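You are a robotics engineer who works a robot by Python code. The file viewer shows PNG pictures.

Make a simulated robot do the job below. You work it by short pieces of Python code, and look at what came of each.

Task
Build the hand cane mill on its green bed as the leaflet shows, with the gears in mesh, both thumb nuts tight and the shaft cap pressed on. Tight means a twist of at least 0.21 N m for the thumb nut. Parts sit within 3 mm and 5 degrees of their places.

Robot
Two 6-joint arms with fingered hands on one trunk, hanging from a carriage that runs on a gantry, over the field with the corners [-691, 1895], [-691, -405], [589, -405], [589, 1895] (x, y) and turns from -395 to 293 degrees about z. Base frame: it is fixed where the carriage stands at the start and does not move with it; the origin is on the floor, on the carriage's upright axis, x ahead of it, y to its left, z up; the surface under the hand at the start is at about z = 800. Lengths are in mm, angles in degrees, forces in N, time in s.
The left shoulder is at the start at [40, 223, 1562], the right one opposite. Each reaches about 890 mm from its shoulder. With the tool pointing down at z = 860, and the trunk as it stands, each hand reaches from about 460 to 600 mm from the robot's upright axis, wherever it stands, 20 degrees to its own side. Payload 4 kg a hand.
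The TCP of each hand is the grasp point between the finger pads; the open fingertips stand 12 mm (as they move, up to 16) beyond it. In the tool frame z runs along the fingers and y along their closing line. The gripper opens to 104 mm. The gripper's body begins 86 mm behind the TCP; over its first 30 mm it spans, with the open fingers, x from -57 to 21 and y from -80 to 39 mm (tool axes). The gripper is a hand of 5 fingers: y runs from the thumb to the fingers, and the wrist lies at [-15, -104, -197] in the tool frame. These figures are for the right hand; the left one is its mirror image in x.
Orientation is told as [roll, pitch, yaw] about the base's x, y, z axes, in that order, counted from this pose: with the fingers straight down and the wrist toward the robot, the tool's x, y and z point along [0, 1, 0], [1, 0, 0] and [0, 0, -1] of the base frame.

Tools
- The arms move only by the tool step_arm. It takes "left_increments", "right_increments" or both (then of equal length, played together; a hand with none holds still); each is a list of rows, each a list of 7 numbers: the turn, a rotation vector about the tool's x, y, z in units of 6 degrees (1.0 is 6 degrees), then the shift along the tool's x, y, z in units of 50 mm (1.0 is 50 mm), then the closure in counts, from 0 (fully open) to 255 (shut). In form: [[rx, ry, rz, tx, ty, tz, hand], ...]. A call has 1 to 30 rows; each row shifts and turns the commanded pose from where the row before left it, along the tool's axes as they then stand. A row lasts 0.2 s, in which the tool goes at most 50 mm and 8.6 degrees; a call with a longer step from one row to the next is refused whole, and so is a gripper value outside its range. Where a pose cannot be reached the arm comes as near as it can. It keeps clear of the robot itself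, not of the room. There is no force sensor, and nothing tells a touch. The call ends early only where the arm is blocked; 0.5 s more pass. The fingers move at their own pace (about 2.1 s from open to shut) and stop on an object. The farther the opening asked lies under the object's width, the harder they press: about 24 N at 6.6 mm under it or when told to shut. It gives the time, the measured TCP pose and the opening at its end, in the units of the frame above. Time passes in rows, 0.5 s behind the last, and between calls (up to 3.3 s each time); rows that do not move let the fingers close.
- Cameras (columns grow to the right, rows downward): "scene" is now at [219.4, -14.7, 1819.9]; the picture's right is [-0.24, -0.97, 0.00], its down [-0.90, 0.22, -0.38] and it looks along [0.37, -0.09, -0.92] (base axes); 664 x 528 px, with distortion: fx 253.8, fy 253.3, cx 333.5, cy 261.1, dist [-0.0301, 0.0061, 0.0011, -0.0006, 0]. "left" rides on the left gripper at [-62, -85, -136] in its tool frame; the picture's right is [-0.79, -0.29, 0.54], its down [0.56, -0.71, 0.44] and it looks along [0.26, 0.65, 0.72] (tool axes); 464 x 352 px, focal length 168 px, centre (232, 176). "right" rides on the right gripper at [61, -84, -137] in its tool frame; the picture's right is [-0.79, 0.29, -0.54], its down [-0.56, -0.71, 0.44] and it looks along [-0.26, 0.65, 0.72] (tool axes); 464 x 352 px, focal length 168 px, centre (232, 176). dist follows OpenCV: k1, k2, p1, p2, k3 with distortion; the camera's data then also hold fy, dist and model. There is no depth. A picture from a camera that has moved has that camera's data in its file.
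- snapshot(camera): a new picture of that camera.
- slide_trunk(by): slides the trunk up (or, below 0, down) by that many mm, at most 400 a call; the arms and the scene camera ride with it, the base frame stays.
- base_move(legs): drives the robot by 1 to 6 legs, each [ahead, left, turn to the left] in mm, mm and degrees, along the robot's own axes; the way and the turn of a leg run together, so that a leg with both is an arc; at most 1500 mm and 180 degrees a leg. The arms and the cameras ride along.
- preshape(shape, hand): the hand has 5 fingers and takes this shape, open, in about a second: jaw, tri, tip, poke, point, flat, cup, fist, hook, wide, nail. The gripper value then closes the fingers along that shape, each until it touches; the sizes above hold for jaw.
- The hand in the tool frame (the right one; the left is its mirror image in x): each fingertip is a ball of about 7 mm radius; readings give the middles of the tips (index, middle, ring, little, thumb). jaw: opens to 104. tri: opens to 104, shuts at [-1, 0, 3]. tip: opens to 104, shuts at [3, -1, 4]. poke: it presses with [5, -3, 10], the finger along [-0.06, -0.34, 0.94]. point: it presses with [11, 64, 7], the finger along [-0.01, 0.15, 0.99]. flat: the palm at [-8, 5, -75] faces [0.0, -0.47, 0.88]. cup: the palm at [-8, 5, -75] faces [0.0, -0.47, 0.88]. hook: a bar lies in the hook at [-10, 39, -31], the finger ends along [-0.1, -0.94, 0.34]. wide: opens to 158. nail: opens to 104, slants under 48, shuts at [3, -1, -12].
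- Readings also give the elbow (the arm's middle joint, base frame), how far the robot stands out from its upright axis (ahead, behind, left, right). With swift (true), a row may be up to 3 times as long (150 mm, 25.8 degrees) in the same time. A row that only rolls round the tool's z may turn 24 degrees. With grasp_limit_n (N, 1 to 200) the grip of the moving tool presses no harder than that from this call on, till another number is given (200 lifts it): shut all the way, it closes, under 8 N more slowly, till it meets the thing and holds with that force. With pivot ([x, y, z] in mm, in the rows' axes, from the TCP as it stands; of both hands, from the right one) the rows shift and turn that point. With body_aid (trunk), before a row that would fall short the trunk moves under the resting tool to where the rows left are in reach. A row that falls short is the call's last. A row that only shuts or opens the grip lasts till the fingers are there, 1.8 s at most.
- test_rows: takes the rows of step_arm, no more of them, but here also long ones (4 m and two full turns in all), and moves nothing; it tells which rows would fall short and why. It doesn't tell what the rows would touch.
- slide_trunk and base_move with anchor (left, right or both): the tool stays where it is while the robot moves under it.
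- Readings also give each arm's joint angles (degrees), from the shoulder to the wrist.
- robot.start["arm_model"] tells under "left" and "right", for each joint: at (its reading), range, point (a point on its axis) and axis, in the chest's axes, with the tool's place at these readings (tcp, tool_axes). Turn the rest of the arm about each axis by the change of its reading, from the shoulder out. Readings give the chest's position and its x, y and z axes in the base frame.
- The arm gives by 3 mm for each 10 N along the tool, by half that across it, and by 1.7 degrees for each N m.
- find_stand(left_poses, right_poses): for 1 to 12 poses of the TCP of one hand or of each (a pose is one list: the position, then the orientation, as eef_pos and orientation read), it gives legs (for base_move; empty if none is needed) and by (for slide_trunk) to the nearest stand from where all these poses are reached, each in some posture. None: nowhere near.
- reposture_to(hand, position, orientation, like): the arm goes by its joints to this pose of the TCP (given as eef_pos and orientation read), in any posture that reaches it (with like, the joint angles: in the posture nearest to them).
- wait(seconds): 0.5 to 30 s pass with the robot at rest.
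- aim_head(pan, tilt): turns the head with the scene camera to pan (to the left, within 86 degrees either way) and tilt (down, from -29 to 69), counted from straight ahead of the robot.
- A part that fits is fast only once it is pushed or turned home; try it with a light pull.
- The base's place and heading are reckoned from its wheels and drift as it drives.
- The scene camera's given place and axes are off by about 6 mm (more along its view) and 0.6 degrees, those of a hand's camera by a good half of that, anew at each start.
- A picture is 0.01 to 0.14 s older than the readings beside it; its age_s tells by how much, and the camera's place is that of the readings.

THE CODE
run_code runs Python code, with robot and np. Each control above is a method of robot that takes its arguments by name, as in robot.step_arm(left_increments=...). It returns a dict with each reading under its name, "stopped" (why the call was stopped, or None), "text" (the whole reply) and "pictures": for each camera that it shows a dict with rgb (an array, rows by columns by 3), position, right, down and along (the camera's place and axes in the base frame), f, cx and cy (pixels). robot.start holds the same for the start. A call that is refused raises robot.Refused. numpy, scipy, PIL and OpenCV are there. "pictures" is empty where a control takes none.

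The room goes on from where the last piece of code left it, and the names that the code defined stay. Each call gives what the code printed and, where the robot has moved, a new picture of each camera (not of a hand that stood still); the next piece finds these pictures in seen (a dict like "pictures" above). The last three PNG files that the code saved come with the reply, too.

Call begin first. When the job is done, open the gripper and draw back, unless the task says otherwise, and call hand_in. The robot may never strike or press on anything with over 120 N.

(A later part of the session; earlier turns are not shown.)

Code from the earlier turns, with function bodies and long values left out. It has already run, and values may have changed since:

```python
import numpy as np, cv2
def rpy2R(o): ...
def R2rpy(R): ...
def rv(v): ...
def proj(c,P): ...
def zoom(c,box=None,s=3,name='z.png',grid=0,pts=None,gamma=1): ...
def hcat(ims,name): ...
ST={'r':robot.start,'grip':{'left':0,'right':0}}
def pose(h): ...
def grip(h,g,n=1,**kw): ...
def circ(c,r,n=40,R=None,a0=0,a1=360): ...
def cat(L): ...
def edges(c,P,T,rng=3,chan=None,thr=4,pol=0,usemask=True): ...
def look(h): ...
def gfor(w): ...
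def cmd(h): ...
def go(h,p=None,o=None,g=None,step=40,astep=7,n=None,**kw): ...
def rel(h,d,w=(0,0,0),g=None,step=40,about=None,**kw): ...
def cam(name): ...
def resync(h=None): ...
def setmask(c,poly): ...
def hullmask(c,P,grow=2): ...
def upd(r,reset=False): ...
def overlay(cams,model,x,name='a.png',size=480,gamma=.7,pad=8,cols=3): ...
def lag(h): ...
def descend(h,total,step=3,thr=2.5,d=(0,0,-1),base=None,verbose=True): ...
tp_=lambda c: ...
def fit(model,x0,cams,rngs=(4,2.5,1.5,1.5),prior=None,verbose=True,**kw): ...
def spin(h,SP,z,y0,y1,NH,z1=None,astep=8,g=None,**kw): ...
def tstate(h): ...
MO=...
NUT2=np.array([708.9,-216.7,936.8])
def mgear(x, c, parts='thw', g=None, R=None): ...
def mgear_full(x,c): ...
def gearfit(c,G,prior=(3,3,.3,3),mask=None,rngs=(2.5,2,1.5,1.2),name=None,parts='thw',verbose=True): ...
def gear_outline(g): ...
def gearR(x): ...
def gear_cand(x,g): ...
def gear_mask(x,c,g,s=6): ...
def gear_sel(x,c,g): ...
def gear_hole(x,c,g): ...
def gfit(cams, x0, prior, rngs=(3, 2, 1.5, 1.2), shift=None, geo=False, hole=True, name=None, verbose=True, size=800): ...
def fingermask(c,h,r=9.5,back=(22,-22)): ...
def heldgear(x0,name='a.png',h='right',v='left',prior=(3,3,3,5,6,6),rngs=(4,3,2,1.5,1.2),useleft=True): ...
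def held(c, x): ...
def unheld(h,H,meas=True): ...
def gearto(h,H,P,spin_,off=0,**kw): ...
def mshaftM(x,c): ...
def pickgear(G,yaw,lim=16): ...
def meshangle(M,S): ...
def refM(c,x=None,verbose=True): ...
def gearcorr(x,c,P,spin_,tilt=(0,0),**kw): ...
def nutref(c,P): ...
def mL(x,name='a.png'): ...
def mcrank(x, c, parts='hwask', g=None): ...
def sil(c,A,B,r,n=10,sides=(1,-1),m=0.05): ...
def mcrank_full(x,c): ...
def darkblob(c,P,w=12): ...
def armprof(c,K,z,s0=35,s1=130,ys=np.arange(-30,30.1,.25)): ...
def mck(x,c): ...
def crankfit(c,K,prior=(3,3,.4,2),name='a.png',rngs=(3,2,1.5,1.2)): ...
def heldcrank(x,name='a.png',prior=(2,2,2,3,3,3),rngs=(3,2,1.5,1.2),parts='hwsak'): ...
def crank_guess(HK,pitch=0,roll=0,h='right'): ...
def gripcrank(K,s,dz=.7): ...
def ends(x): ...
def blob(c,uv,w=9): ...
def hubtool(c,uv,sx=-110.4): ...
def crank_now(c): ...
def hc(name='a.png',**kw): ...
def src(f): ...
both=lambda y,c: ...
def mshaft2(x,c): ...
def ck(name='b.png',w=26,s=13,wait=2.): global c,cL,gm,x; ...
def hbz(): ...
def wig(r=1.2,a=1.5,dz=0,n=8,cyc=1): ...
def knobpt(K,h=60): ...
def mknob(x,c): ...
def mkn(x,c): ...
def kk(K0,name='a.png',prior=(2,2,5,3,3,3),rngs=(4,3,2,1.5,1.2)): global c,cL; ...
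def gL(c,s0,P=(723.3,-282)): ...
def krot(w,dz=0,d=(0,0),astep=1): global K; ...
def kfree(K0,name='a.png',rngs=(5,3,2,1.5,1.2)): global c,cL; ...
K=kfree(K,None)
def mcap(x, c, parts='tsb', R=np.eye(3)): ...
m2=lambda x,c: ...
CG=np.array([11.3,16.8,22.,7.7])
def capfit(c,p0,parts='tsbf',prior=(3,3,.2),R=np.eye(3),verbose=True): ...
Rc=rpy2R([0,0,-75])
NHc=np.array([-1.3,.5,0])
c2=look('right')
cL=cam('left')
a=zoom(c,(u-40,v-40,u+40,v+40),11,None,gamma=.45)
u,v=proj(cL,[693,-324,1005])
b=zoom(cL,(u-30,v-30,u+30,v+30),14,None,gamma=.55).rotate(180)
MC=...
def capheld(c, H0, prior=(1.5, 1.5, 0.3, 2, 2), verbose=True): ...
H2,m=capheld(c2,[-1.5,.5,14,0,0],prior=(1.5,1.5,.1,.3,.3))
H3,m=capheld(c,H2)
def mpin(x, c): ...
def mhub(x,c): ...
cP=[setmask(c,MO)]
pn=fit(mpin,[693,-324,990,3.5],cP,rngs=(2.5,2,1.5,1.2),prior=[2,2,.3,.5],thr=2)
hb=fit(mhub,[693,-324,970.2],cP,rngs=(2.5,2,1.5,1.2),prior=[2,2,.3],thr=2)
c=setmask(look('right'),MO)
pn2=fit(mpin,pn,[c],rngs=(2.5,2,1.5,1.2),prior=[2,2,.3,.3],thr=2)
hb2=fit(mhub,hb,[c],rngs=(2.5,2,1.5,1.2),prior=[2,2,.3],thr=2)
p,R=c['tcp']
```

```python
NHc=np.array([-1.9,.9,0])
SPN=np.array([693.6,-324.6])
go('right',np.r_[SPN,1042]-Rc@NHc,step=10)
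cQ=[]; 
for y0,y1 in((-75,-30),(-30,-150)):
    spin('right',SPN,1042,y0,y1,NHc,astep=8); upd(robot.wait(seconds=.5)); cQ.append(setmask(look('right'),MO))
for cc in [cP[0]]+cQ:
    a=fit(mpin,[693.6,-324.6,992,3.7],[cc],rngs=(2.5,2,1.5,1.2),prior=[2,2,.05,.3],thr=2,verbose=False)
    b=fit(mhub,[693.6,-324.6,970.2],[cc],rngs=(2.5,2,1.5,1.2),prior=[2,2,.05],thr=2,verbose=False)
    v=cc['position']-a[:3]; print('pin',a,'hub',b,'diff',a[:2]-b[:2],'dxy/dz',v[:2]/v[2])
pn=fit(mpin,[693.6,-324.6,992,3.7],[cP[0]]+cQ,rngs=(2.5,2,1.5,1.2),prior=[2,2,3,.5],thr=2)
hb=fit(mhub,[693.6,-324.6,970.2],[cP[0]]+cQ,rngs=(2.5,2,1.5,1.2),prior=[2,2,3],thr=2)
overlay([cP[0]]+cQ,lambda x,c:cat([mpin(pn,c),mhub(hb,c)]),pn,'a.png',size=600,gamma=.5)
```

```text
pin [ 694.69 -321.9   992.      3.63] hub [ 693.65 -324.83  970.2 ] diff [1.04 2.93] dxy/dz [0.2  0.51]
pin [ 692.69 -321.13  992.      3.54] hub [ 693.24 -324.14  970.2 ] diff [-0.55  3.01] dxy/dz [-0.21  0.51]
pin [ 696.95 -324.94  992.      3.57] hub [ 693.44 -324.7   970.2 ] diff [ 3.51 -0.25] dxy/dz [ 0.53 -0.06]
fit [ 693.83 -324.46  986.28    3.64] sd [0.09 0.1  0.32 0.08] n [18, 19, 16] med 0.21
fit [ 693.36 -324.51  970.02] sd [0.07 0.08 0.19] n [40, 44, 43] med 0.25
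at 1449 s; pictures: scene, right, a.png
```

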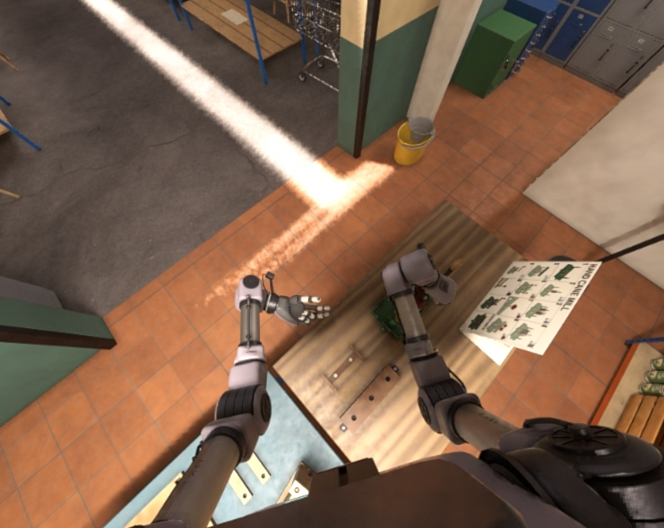

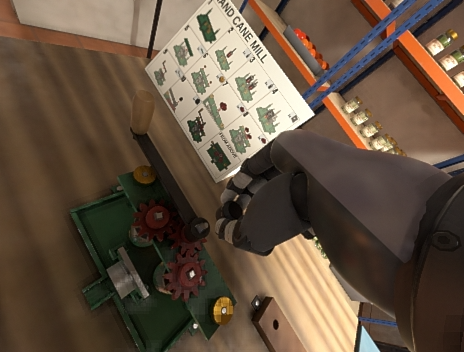

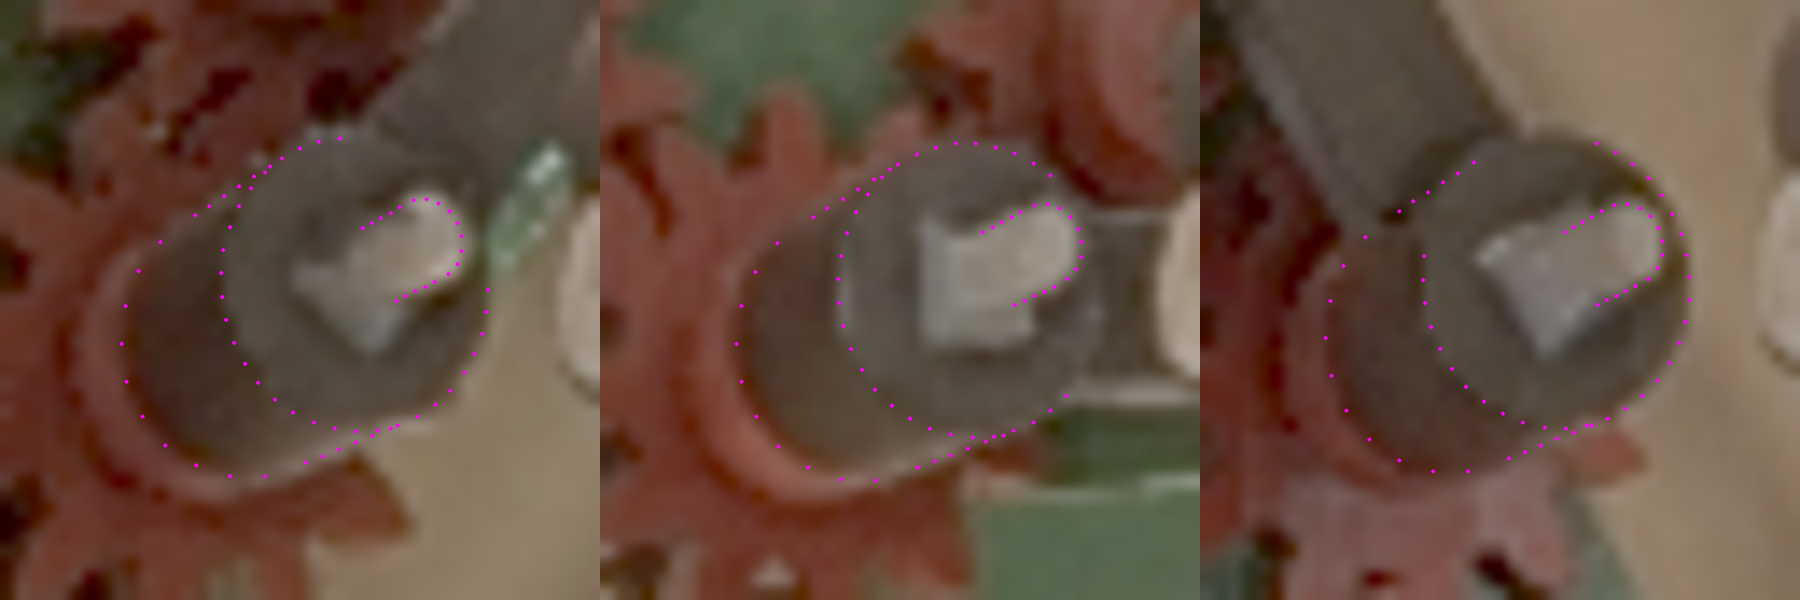

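```python
SPN=np.array([693.8,-324.5])
spin('right',SPN,1042,-150,-55,NHc,astep=8)
resync(); Rc=rpy2R([0,0,-55])
go('right',np.r_[SPN,1030]-Rc@NHc,Rc,step=5); upd(robot.wait(seconds=.5))
def capstate(name='a.png',pin=True):
    global c,cL,HC
    c=look('right'); cL=cam('left'); p,R=c['tcp']
    HC,m=capheld(c,HC,verbose=False,prior=(1,1,.3,1.5,1.5)); b=p+R@HC[:3]
    cm=setmask(dict(c),MO); n2=nutref(cm,NUT2); 
    gl=gfit([dict(cm,mask=cm['mask']|hullmask(c,mcrank(K,c,'hs')[0],2))],GLx,[2,2,.05,3],hole=False,verbose=False)
    print('cap in hand',HC,'bottom',b,'gearL',gl,'nut2',n2,'lag',lag('right'),'w',ST['r']['right_width'],'rpy',R2rpy(R))
    if name:
        u,v=proj(c,[693.8,-324.5,990]); a=zoom(c,(u-32,v-32,u+32,v+32),12,None,gamma=.45)
        u,v=proj(cL,[693.8,-324.5,985]); b_=zoom(cL,(u-20,v-20,u+20,v+20),19,None,gamma=.55).rotate(180); hcat([a,b_],name)
    return b
c=setmask(look('right'),MO); cm=dict(c,mask=c['mask']|hullmask(c,mcrank(K,c,'hs')[0],2))
res=[]
for s0 in(0,7.5,15,22.5):
    res.append(gfit([cm],[723.3,-282,930.95,s0],[2,2,.05,6],hole=False))
pn1=fit(mpin,[693.8,-324.5,986.3,3.64],[c],rngs=(2.5,2,1.5,1.2),prior=[2,2,.05,.05],thr=2); hb1=fit(mhub,[693.6,-324.6,970.0],[c],rngs=(2.5,2,1.5,1.2),prior=[2,2,.05],thr=2)
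print(nutref(c,NUT2),NUT2, c['tcp'][0]+c['tcp'][1]@np.array([-1.9,.9,14]))
```

```text
gear [ 724.51 -283.57  930.94   -3.85] sd [0.06 0.07 0.05 0.12] n [133] med 0.3 shifts 
gear [ 724.53 -283.6   930.94   -3.83] sd [0.06 0.07 0.05 0.12] n [128] med 0.28 shifts 
gear [ 724.42 -283.51  930.94   26.12] sd [0.06 0.07 0.05 0.12] n [128] med 0.29 shifts 
gear [ 724.49 -283.58  930.94   26.13] sd [0.06 0.07 0.05 0.12] n [130] med 0.29 shifts 
fit [ 694.06 -325.65  986.3     3.67] sd [0.12 0.2  0.05 0.05] n [17] med 0.11
fit [ 693.18 -325.62  970.  ] sd [0.13 0.13 0.05] n [29] med 0.27
[ 709.25 -217.13] [ 708.9 -216.7  936.8] [ 694.41 -325.71 1015.52]
at 1454 s; pictures: scene, right
```

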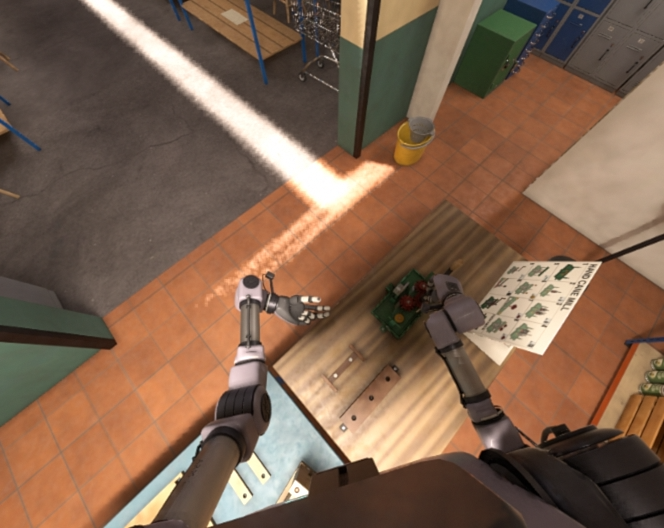

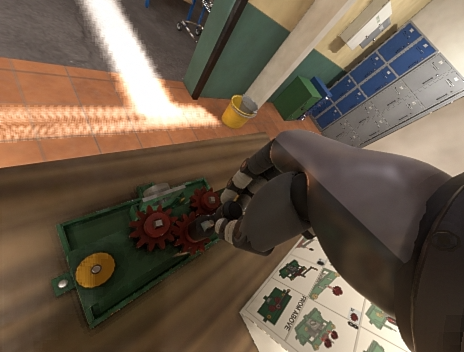

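```python
GLx=np.array([724.4,-283.5,930.95,26.1]); HC=np.array([-1.9,.9,14,0,0.]); OFF=np.array([-30.5,-42.1])
def capstate(name='a.png'):
    global c,cL
    upd(robot.wait(seconds=.5)); c=look('right'); cL=cam('left'); p,R=c['tcp']
    H,m=capheld(c,HC,verbose=False,prior=(1,1,1,1.5,1.5)); b=p+R@HC[:3]
    cm=setmask(dict(c),MO)
    gl=gfit([dict(cm,mask=cm['mask']|hullmask(c,mcrank(K,c,'hs')[0],2))],GLx,[2,2,.05,3],hole=False,verbose=False)
    print('cap in hand',H,'bottom',b,'offset to pin',b[:2]-gl[:2]-OFF,'lag',lag('right'),'w',ST['r']['right_width'],'rpy',R2rpy(R))
    if name:
        u,v=proj(c,[693.8,-324.5,990]); a=zoom(c,(u-32,v-32,u+32,v+32),12,None,gamma=.45)
        u,v=proj(cL,[693.8,-324.5,985]); b_=zoom(cL,(u-20,v-20,u+20,v+20),19,None,gamma=.55).rotate(180); hcat([a,b_],name)
    return b[:2]-gl[:2]-OFF
rel('right',[0,0,-24],step=5); o=capstate()
```

```text
cap in hand [-2.4   0.75 13.19 -1.31 -2.29] bottom [ 693.81 -325.26  991.57] offset to pin [ 0.75 -0.57] lag [-0.41 -0.97 -0.19] w 17.9 rpy [  0.3  -0.1 -54.7]
at 1456 s; pictures: scene, right, a.png
```

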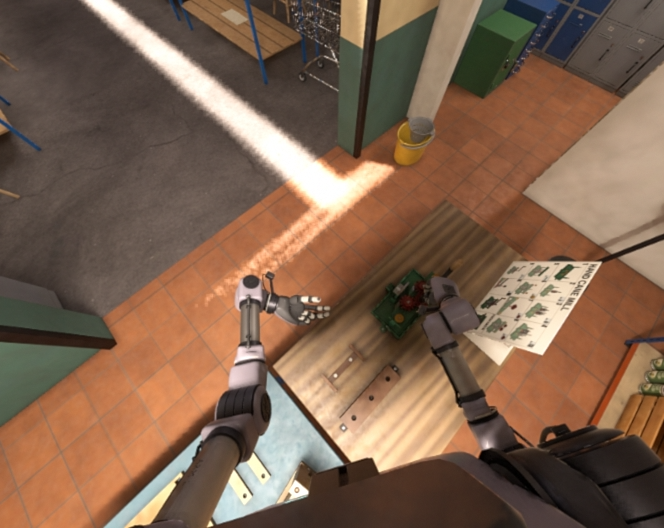

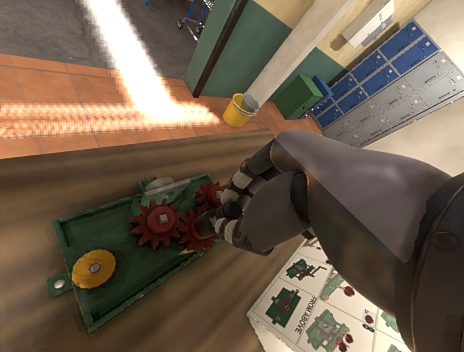

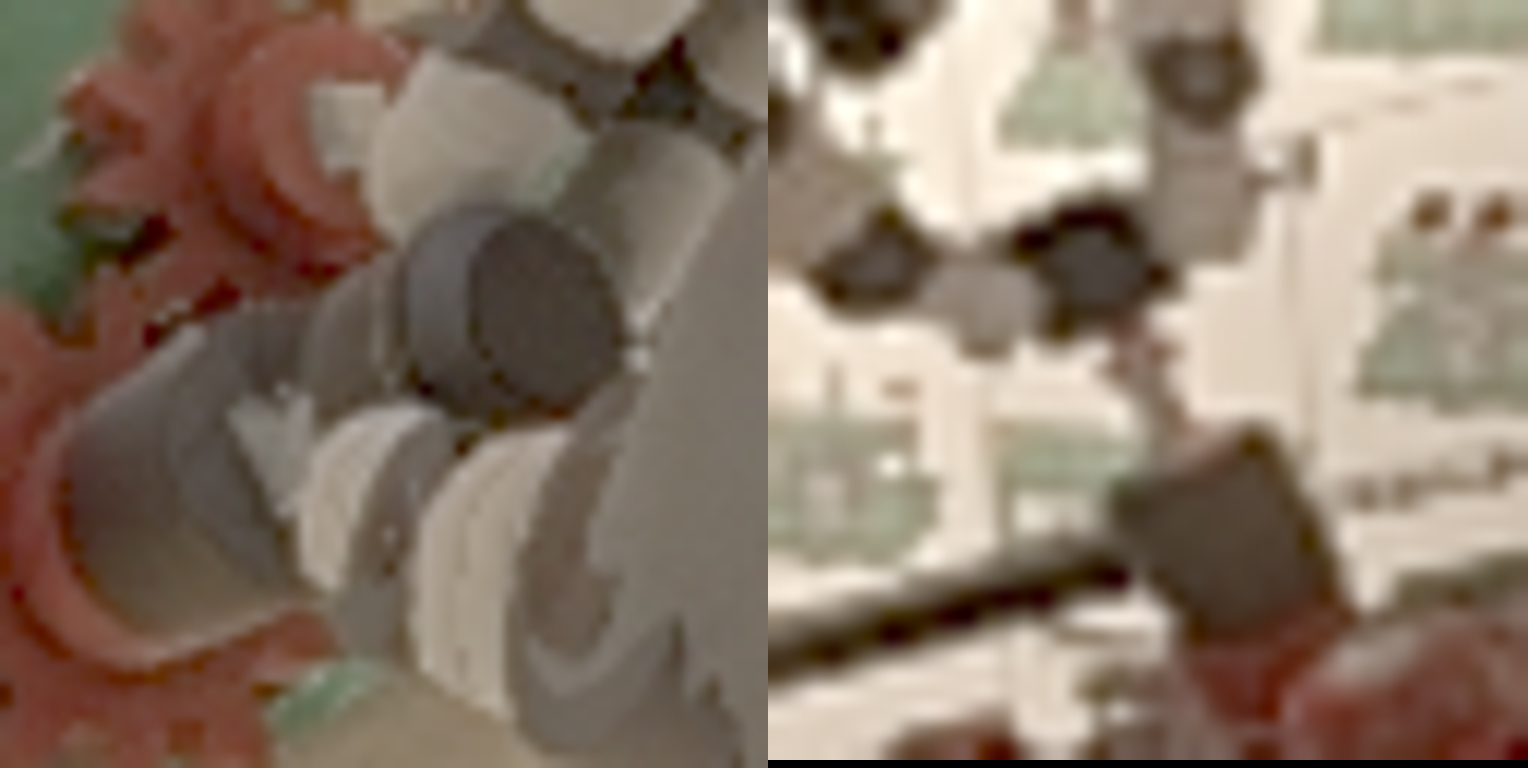

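```python
rel('right',[-.5,.4,0]); B0=lag('right'); print(B0)
s,hbk=descend('right',22,step=2,thr=1.6,base=B0)
o=capstate()
```

```text
[ 0.09 -1.37 -0.19]
descend (travel, held back) [(2, -0.5), (4, -0.8), (6, -0.4), (8, -0.2), (10, -0.6), (12, -0.2), (14, -0.4), (16, -0.5), (18, -0.1), (20, 1.0), (22, 2.6)] lateral [ 0.28 -0.01  0.  ] cmd [ 694.34 -322.27  984.  ]
cap in hand [-2.73  1.34 12.76 -0.16 -2.22] bottom [ 694.2  -324.75  972.74] offset to pin [ 1.12 -0.81] lag [ 0.65 -1.47  2.89] w 17.1 rpy [  0.4  -0.2 -54.6]
at 1463 s; pictures: scene, right, a.png
```

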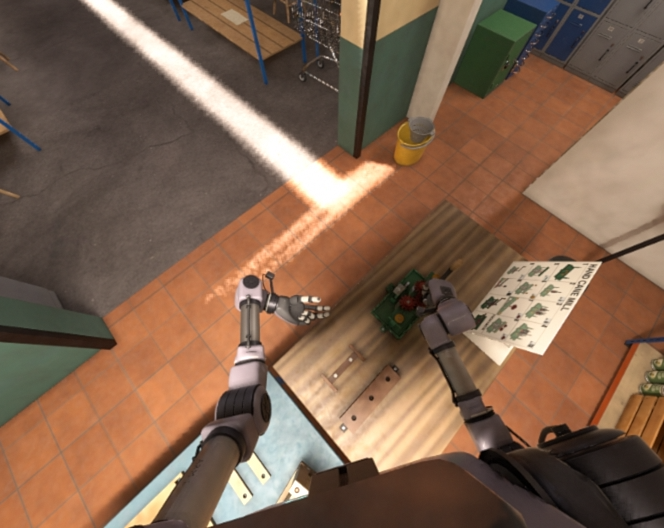

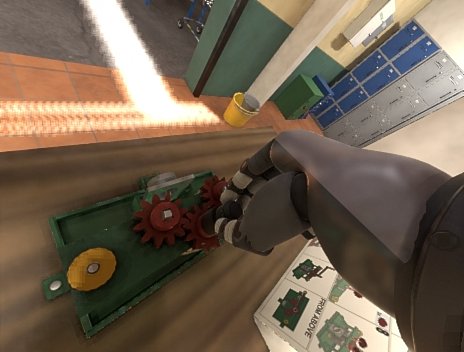

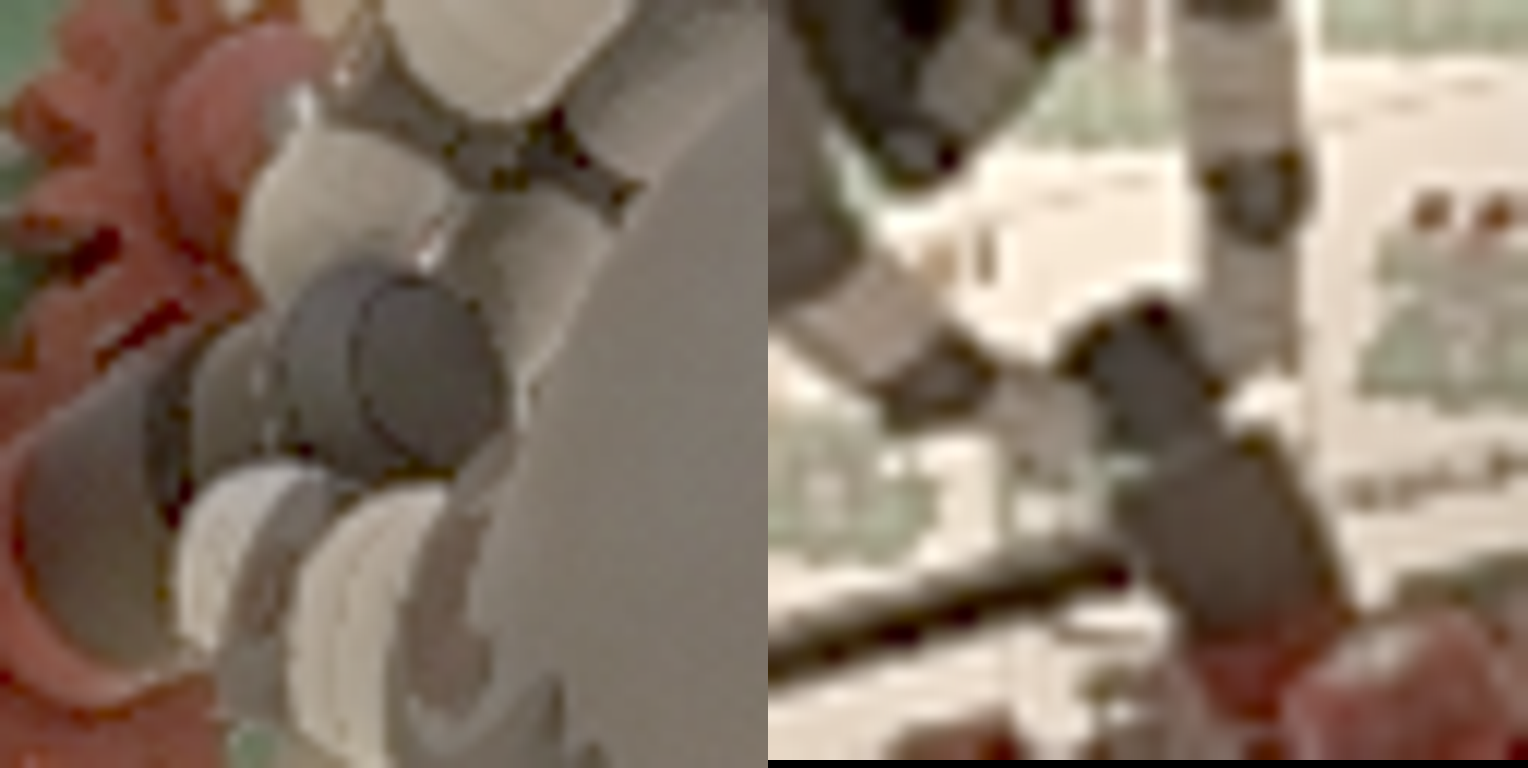

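```python
for i in range(3):
    rel('right',[0,0,-1.5]); t=tstate('right'); print(round(t['z'],2),t['lag']-B0,t['T'][:,2],ST['r']['right_width'])
o=capstate()
```

```text
986.31 [0.45 0.22 4.  ] [4.2 2.4 2.1] 17.1
985.84 [ 0.64 -0.41  5.04] [4.2 2.2 1.8] 17.1
985.16 [ 1.06 -0.29  5.82] [4.2 2.2 1.9] 17.5
cap in hand [-3.26  0.98 13.32 -0.69 -0.61] bottom [ 694.59 -325.63  970.52] offset to pin [ 1.91 -2.21] lag [ 1.16 -1.35  5.15] w 17.5 rpy [  0.3  -0.5 -54.6]
at 1465 s; pictures: scene, a.png
```

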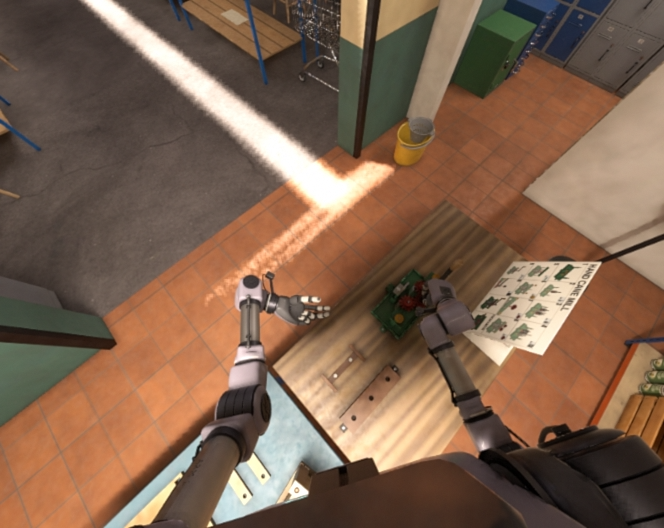

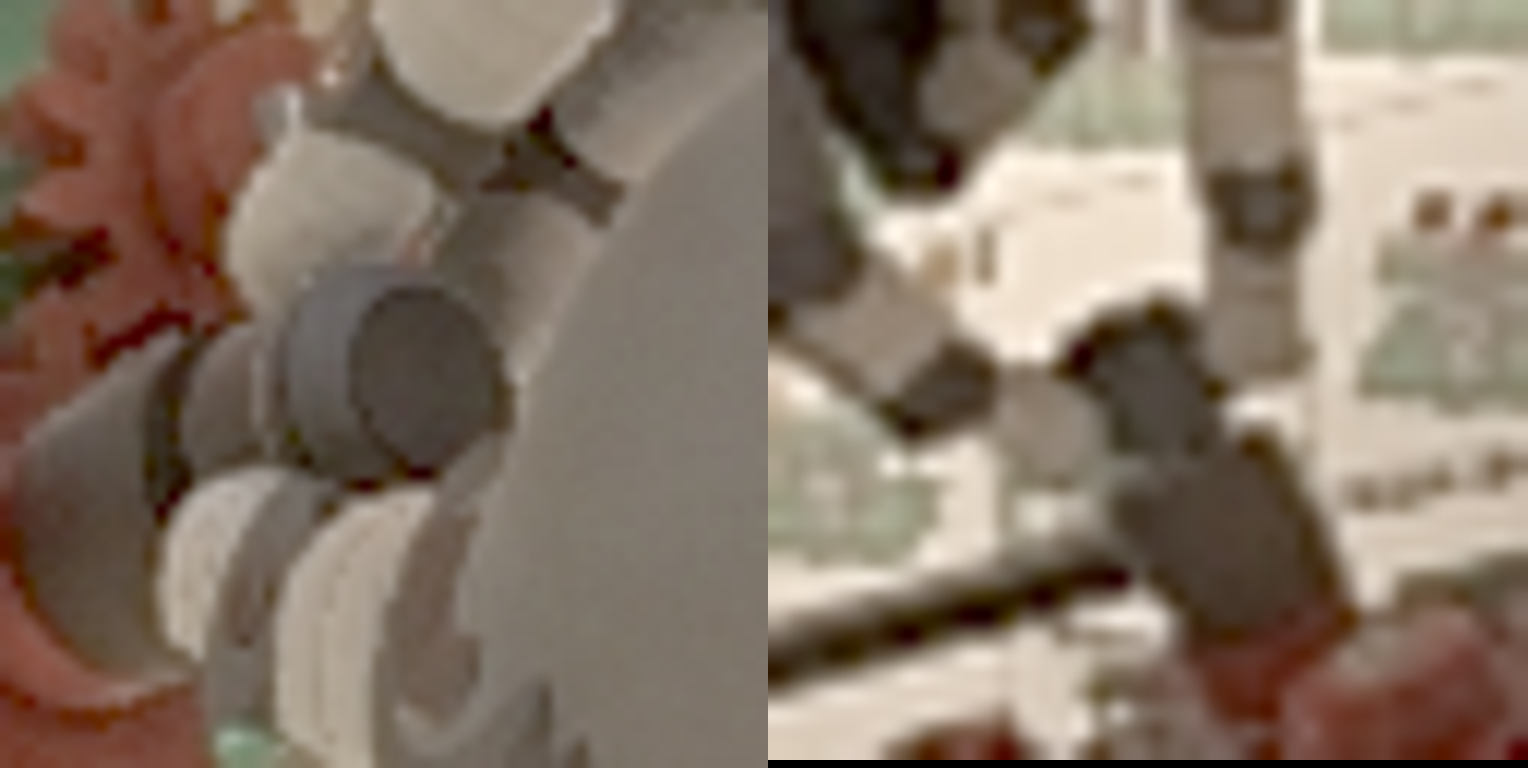

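```python
def capz(cL,P0=(693.8,-324.5,973)):
    return None
for i in range(7):
    rel('right',[0,0,1.7]); t=tstate('right'); print(round(cmd('right')[0][2],1),round(t['z'],2),t['lag']-B0,t['T'][:,2],ST['r']['right_width'])
    if (t['lag']-B0)[2]<-1.4: break
o=capstate()
```

```text
981.2 985.03 [ 1.1  -0.07  3.99] [4.2 2.7 1.4] 17.8
982.9 985.61 [ 1.34 -0.24  2.87] [4.2 2.7 1.4] 17.8
984.6 985.66 [ 0.72 -0.04  1.22] [4.2 2.9 1.4] 17.7
986.3 986.85 [ 0.91 -0.    0.71] [4.2 2.9 1.4] 17.5
988.0 987.27 [ 0.65  0.06 -0.55] [3.9 3.  1.4] 17.3
989.7 987.97 [-0.32  0.45 -1.54] [3.9 3.  1.4] 17.2
cap in hand [-2.3   1.5  13.19 -1.78 -0.73] bottom [ 693.05 -324.32  973.42] offset to pin [ 0.02 -0.53] lag [-0.23 -0.92 -1.74] w 17.2 rpy [  0.3  -0.1 -54.6]
at 1469 s; pictures: scene, a.png
```

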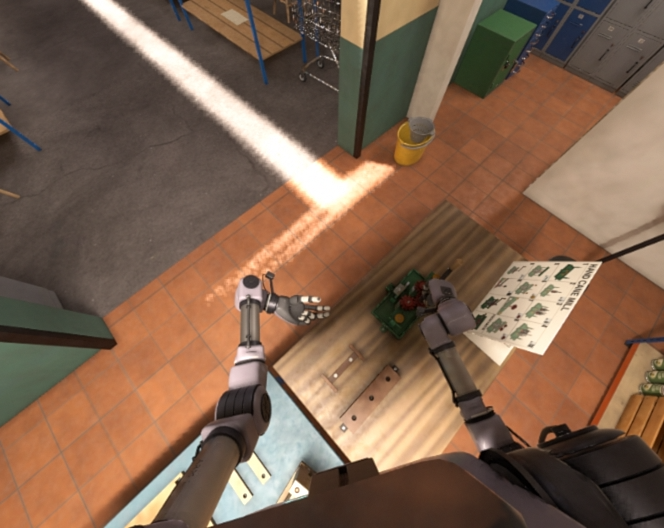

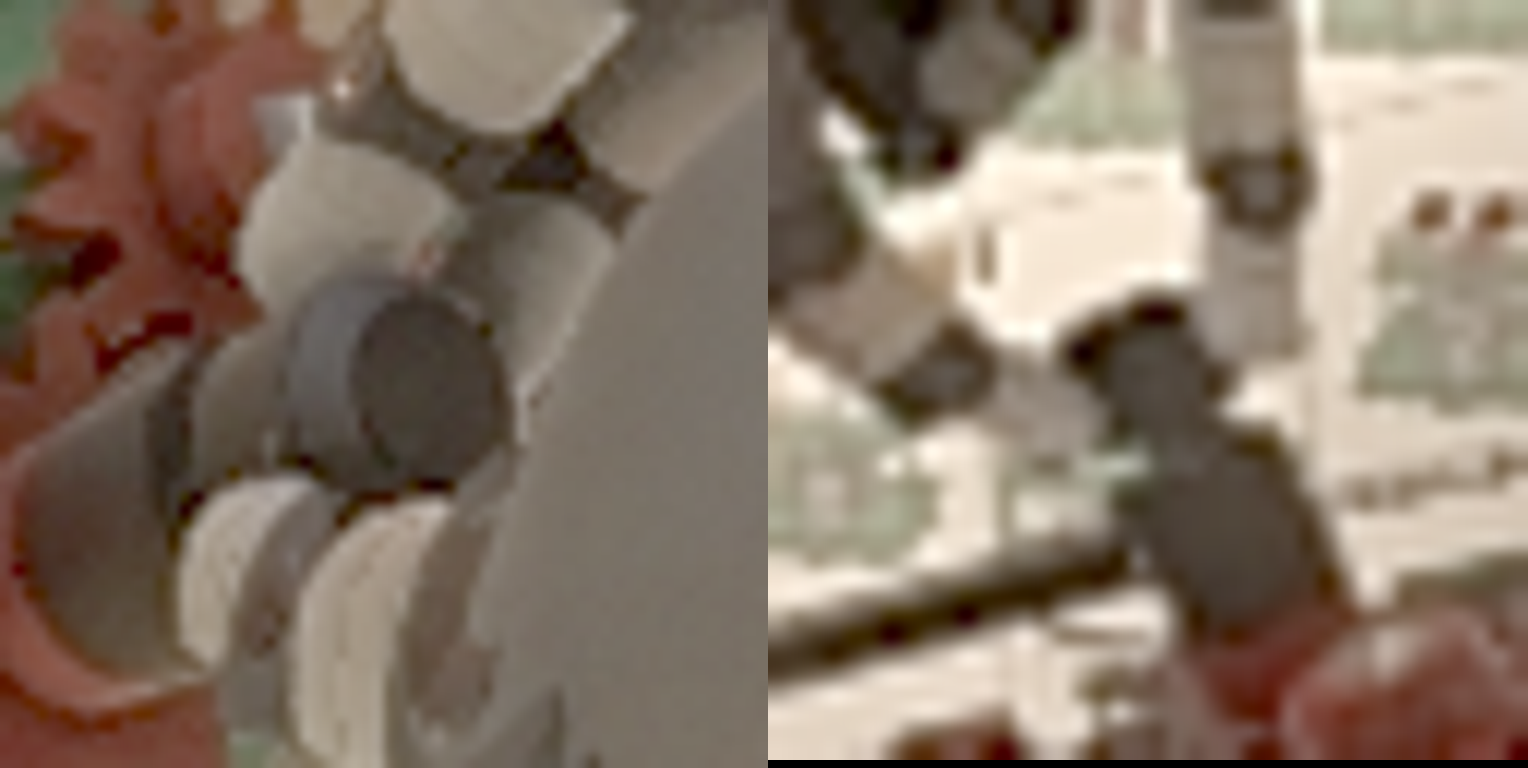

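```python
rel('right',[0,0,-2.6]); print(lag('right')-B0)
grip('right',gfor(26),grasp_limit_n=200); grip('right',gfor(46))
rel('right',[0,0,30],step=8); upd(robot.wait(seconds=.5))
c=setmask(look('right'),MO); cL=cam('left'); cL0=cL
def capon(c,cL,name='a.png'):
    cm=dict(c,mask=c['mask']|hullmask(c,mcrank(K,c,'hs')[0],2)); gl=gfit([cm],GLx,[2,2,.05,3],hole=False,verbose=False)
    z=fit(lambda x,c:mcap(np.r_[gl[:2]+OFF+x[:2],x[2],CG],c,'tsbf'),[0,0,973.],[c],rngs=(2.5,2,1.5,1.2),prior=[.6,.2,3],thr=1.2)
    P=np.r_[gl[:2]+OFF+z[:2],z[2]]
    u,v=proj(c,[693.8,-324.5,980]); a=zoom(c,(u-26,v-26,u+26,v+26),15,None,pts=mcap(np.r_[P,CG],c,'tsbf')[0],gamma=.45)
    u,v=proj(cL,[693.8,-324.5,975]); b_=zoom(cL,(u-20,v-20,u+20,v+20),19,None,gamma=.55).rotate(180); hcat([a,b_],name); return P
print(capon(c,cL))
```

```text
[-0.32  0.55 -0.09]
fit [  0.47   0.08 974.61] sd [0.1  0.19 0.33] n [47] med 0.29
[ 693.73 -325.35  974.61]
at 1474 s; pictures: scene, right, a.png
```

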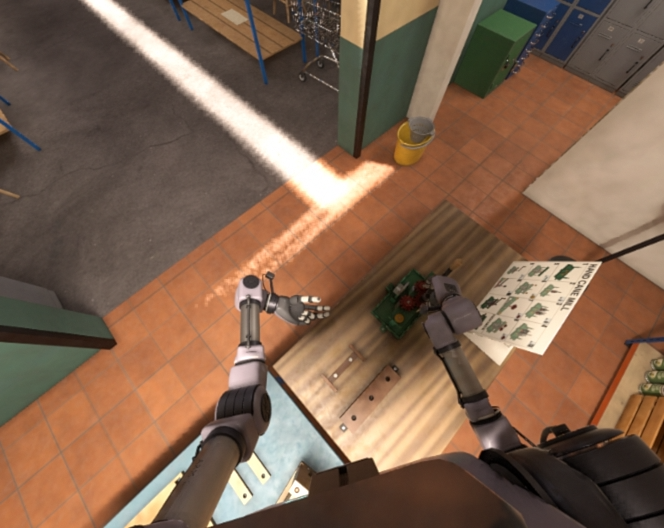

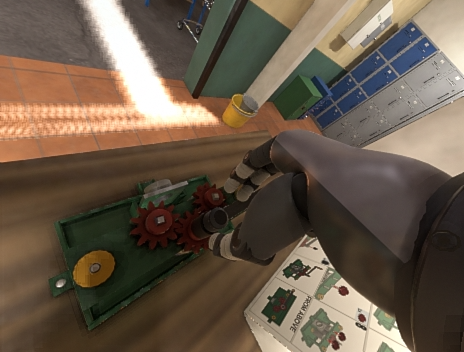

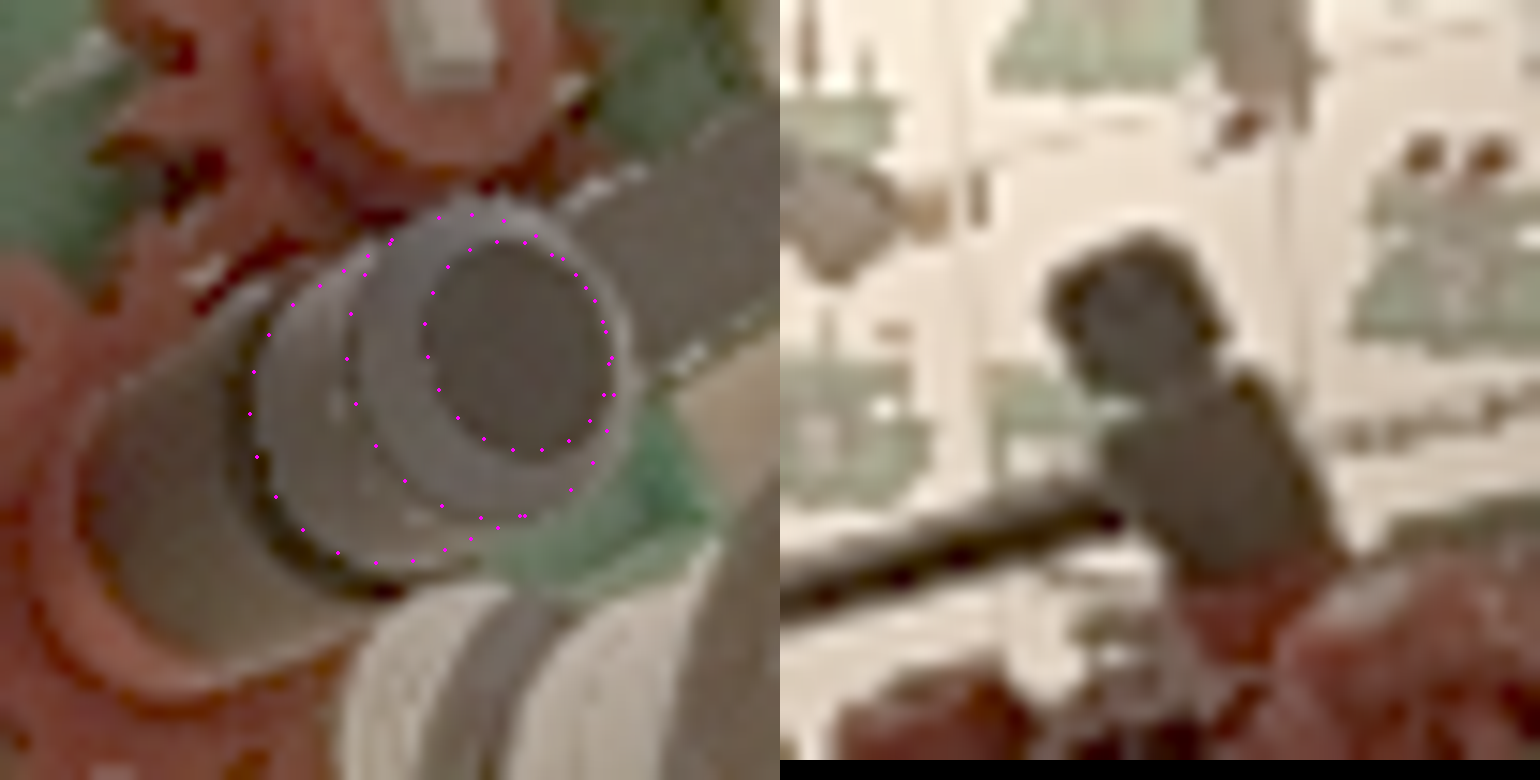

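```python
rel('right',[0,0,22],step=10)
r=upd(robot.preshape(shape='poke',hand='right')); ST['grip']['right']=0
print(r['right_fingertips'],r['right_width'],r['right_shape'])
resync(); T=np.array(r['right_fingertips']); tip=T[np.argmax(T[:,2])]; print(tip)
go('right',np.r_[693.7,-324.6,1012]-Rc@(tip+[0,0,7]),Rc,step=8)
upd(robot.wait(seconds=.5)); c=look('right'); cL=cam('left'); print(tp_(c),lag('right'))
u,v=proj(c,[693.8,-324.5,1000]); a=zoom(c,(u-40,v-40,u+40,v+40),10,None,pts=tp_(c),gamma=.45)
u,v=proj(cL,[693.8,-324.5,1000]); b_=zoom(cL,(u-28,v-28,u+28,v+28),14,None,pts=tp_(c),gamma=.55).rotate(180); hcat([a,b_],'a.png')
```

```text
[[4.5, -8.4, 0.1], [-9.7, -3.4, -43.0], [-25.6, -7.5, -49.1], [-42.2, -9.0, -57.3], [15.8, 2.6, -35.5]] 0.1 poke
[ 4.5 -8.4  0.1]
[[ 690.24 -322.68 1021.88]
 [ 682.51 -337.53 1066.86]
 [ 667.7  -343.46 1074.26]
 [ 652.85 -351.11 1082.15]
 [ 706.01 -325.8  1054.54]] [-1.42 -1.05  0.39]
at 1478 s; pictures: scene, right, a.png
```

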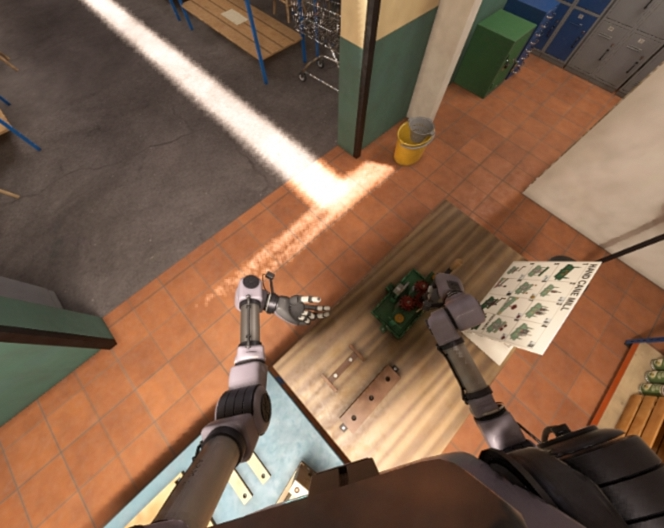

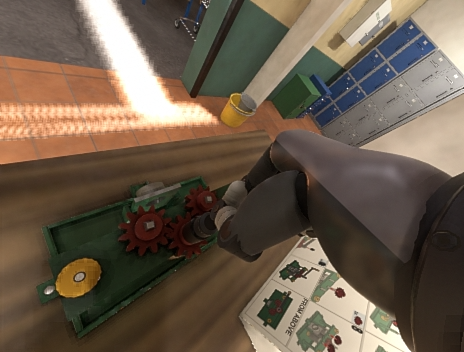

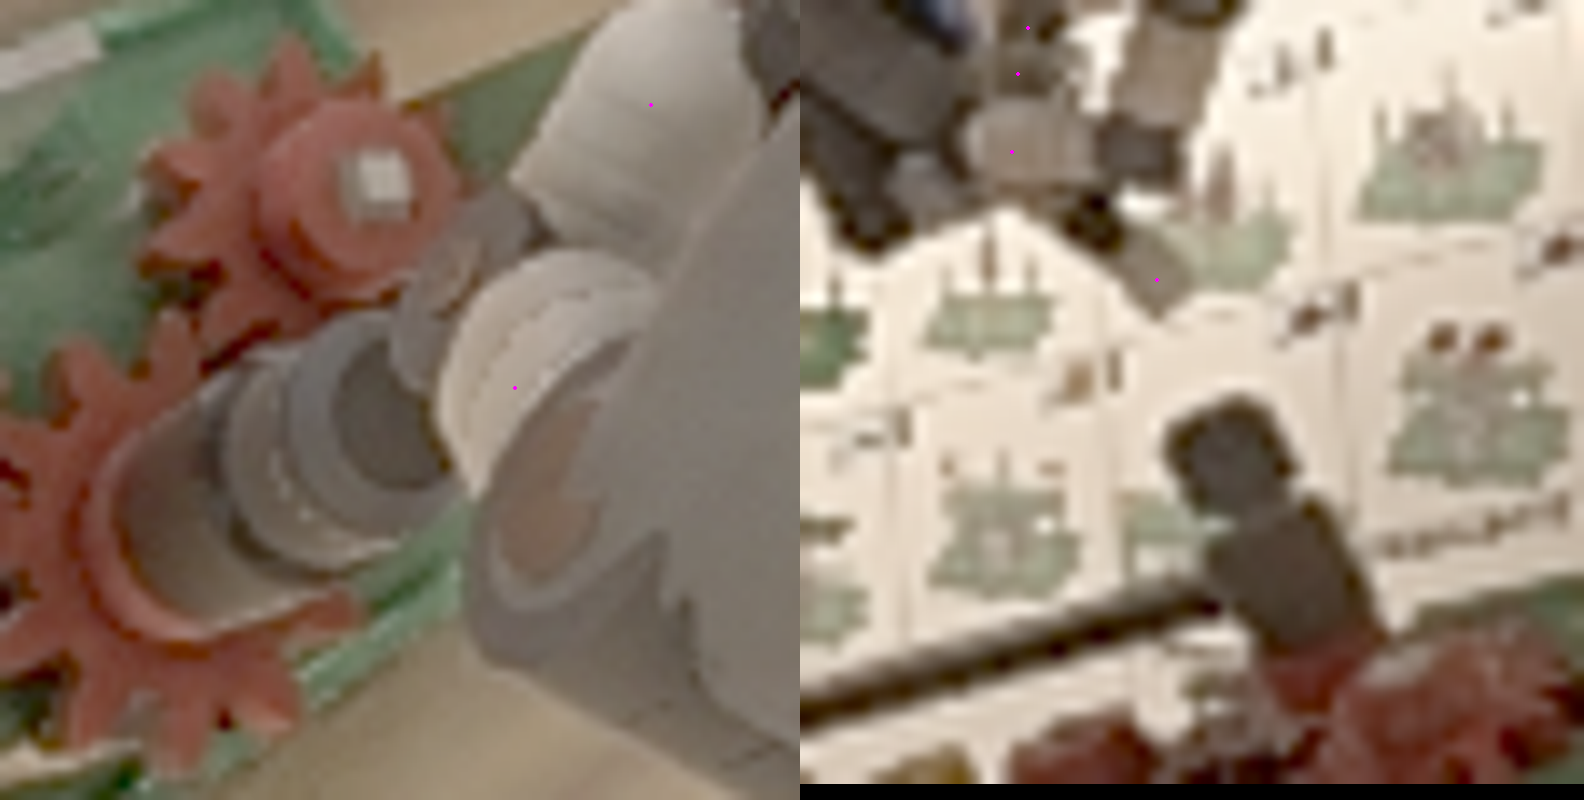

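```python
print(ST['r']['right_fingertips'])
t0=tp_(c)[0]; rel('right',[693.5-t0[0],-324.8-t0[1],-12],step=5); upd(robot.wait(seconds=.5))
c=look('right'); print(tp_(c)[0],ST['r']['right_fingertips'][0]); B1=lag('right')
for i in range(12):
    rel('right',[0,0,-2]); t=tstate('right'); p,R=pose('right'); tp=p+R@t['T'][0]
    print(round(t['z'],2),t['lag']-B1,'tip',t['T'][0],tp)
    if (t['lag']-B1)[2]>4.5 or np.linalg.norm(tp[:2]-[693.5,-324.8])>4.5: break
c=look('right'); cL=cam('left')
u,v=proj(cL,[693.8,-324.5,990]); zoom(cL,(u-24,v-24,u+24,v+24),16,None,pts=tp_(c),gamma=.55).rotate(180).save('a.png')
```

```text
[[4.1, -11.9, -2.0], [-10.4, -4.2, -47.1], [-25.9, -7.8, -54.6], [-42.4, -10.0, -62.6], [15.5, -0.4, -34.6]]
[ 695.24 -325.14 1009.53] [4.1, -11.9, -2.0]
1004.98 [-1.03  0.98 -0.62] tip [  4.1 -11.9  -2. ] [ 693.07 -324.4  1006.84]
1003.76 [-0.31  0.3   0.15] tip [  4.1 -11.9  -2. ] [ 694.37 -325.8  1006.45]
1001.96 [0.05 0.8  0.36] tip [  4.1 -11.9  -2. ] [ 694.57 -323.7  1004.35]
1000.47 [0.15 0.47 0.87] tip [  3.6 -12.4  -2.7] [ 693.46 -324.77 1003.43]
999.47 [0.51 0.21 1.84] tip [  3.8 -13.3  -2.5] [ 693.72 -324.22 1001.85]
1000.74 [0.19 0.68 5.1 ] tip [  3.8 -12.2  -1.6] [ 693.71 -324.54 1002.55]
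at 1485 s; pictures: scene, right, a.png
```

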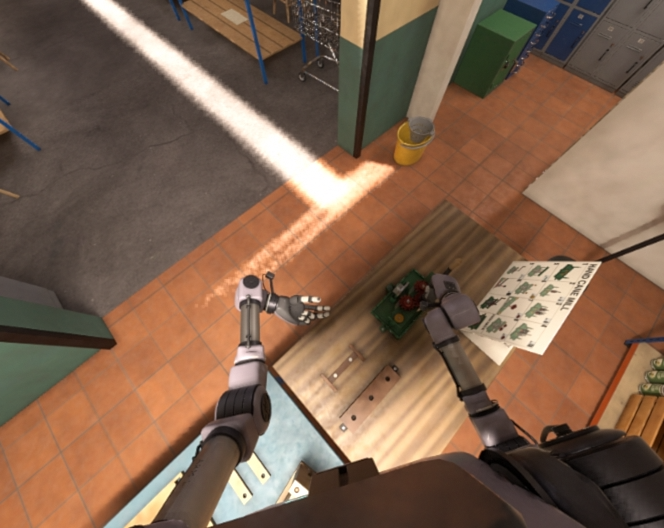

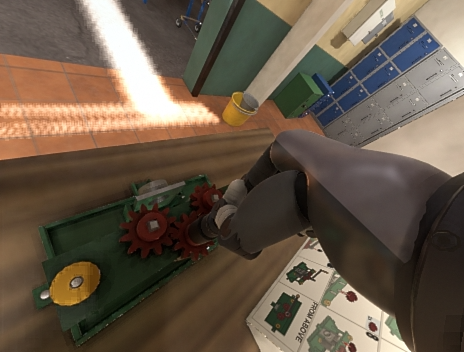

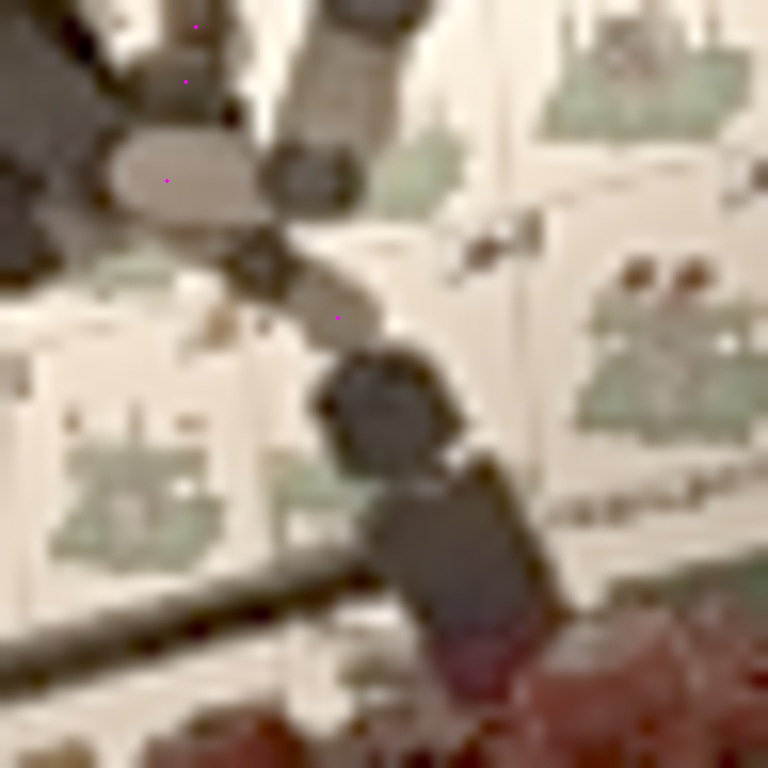

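```python
for i in range(4):
    rel('right',[0,0,-1.6]); t=tstate('right'); p,R=pose('right'); tp=p+R@t['T'][0]
    print(round(t['z'],2),t['lag']-B1,'tip',t['T'][0],tp)
    if (t['lag']-B1)[2]>10.5 or np.linalg.norm(tp[:2]-[693.5,-324.8])>4.5: break
upd(robot.wait(seconds=.5)); cLp=cam('left')
rel('right',[0,0,12],step=3); rel('right',[0,0,40],step=10)
r=upd(robot.preshape(shape='tri',hand='right')); ST['grip']['right']=0; resync(); grip('right',gfor(46))
go('right',np.r_[SPN,1017]-Rc@NHc,Rc,step=10); upd(robot.wait(seconds=.5))
c=setmask(look('right'),MO); cL=cam('left'); print(capon(c,cL))
u,v=proj(cL,[693.8,-324.5,980]); hcat([zoom(cc,(u-16,v-16,u+16,v+16),18,None,gamma=.55).rotate(180) for cc in(cL0,cLp,cL)],'b.png')
```

```text
1000.78 [0.66 0.68 6.73] tip [  4.  -12.   -2.6] [ 694.06 -324.8  1003.58]
999.61 [0.45 0.46 7.14] tip [  4.  -12.   -2.6] [ 693.86 -325.8  1002.46]
999.8 [0.71 0.4  8.81] tip [  4.  -12.6  -2. ] [ 693.61 -325.41 1001.86]
999.57 [ 1.19  0.33 10.18] tip [  3.7 -13.1  -2.9] [ 693.57 -324.98 1002.66]
fit [  0.86   0.06 975.42] sd [0.1  0.19 0.33] n [49] med 0.33
[ 693.92 -323.85  975.42]
at 1495 s; pictures: scene, right, a.png, b.png
```

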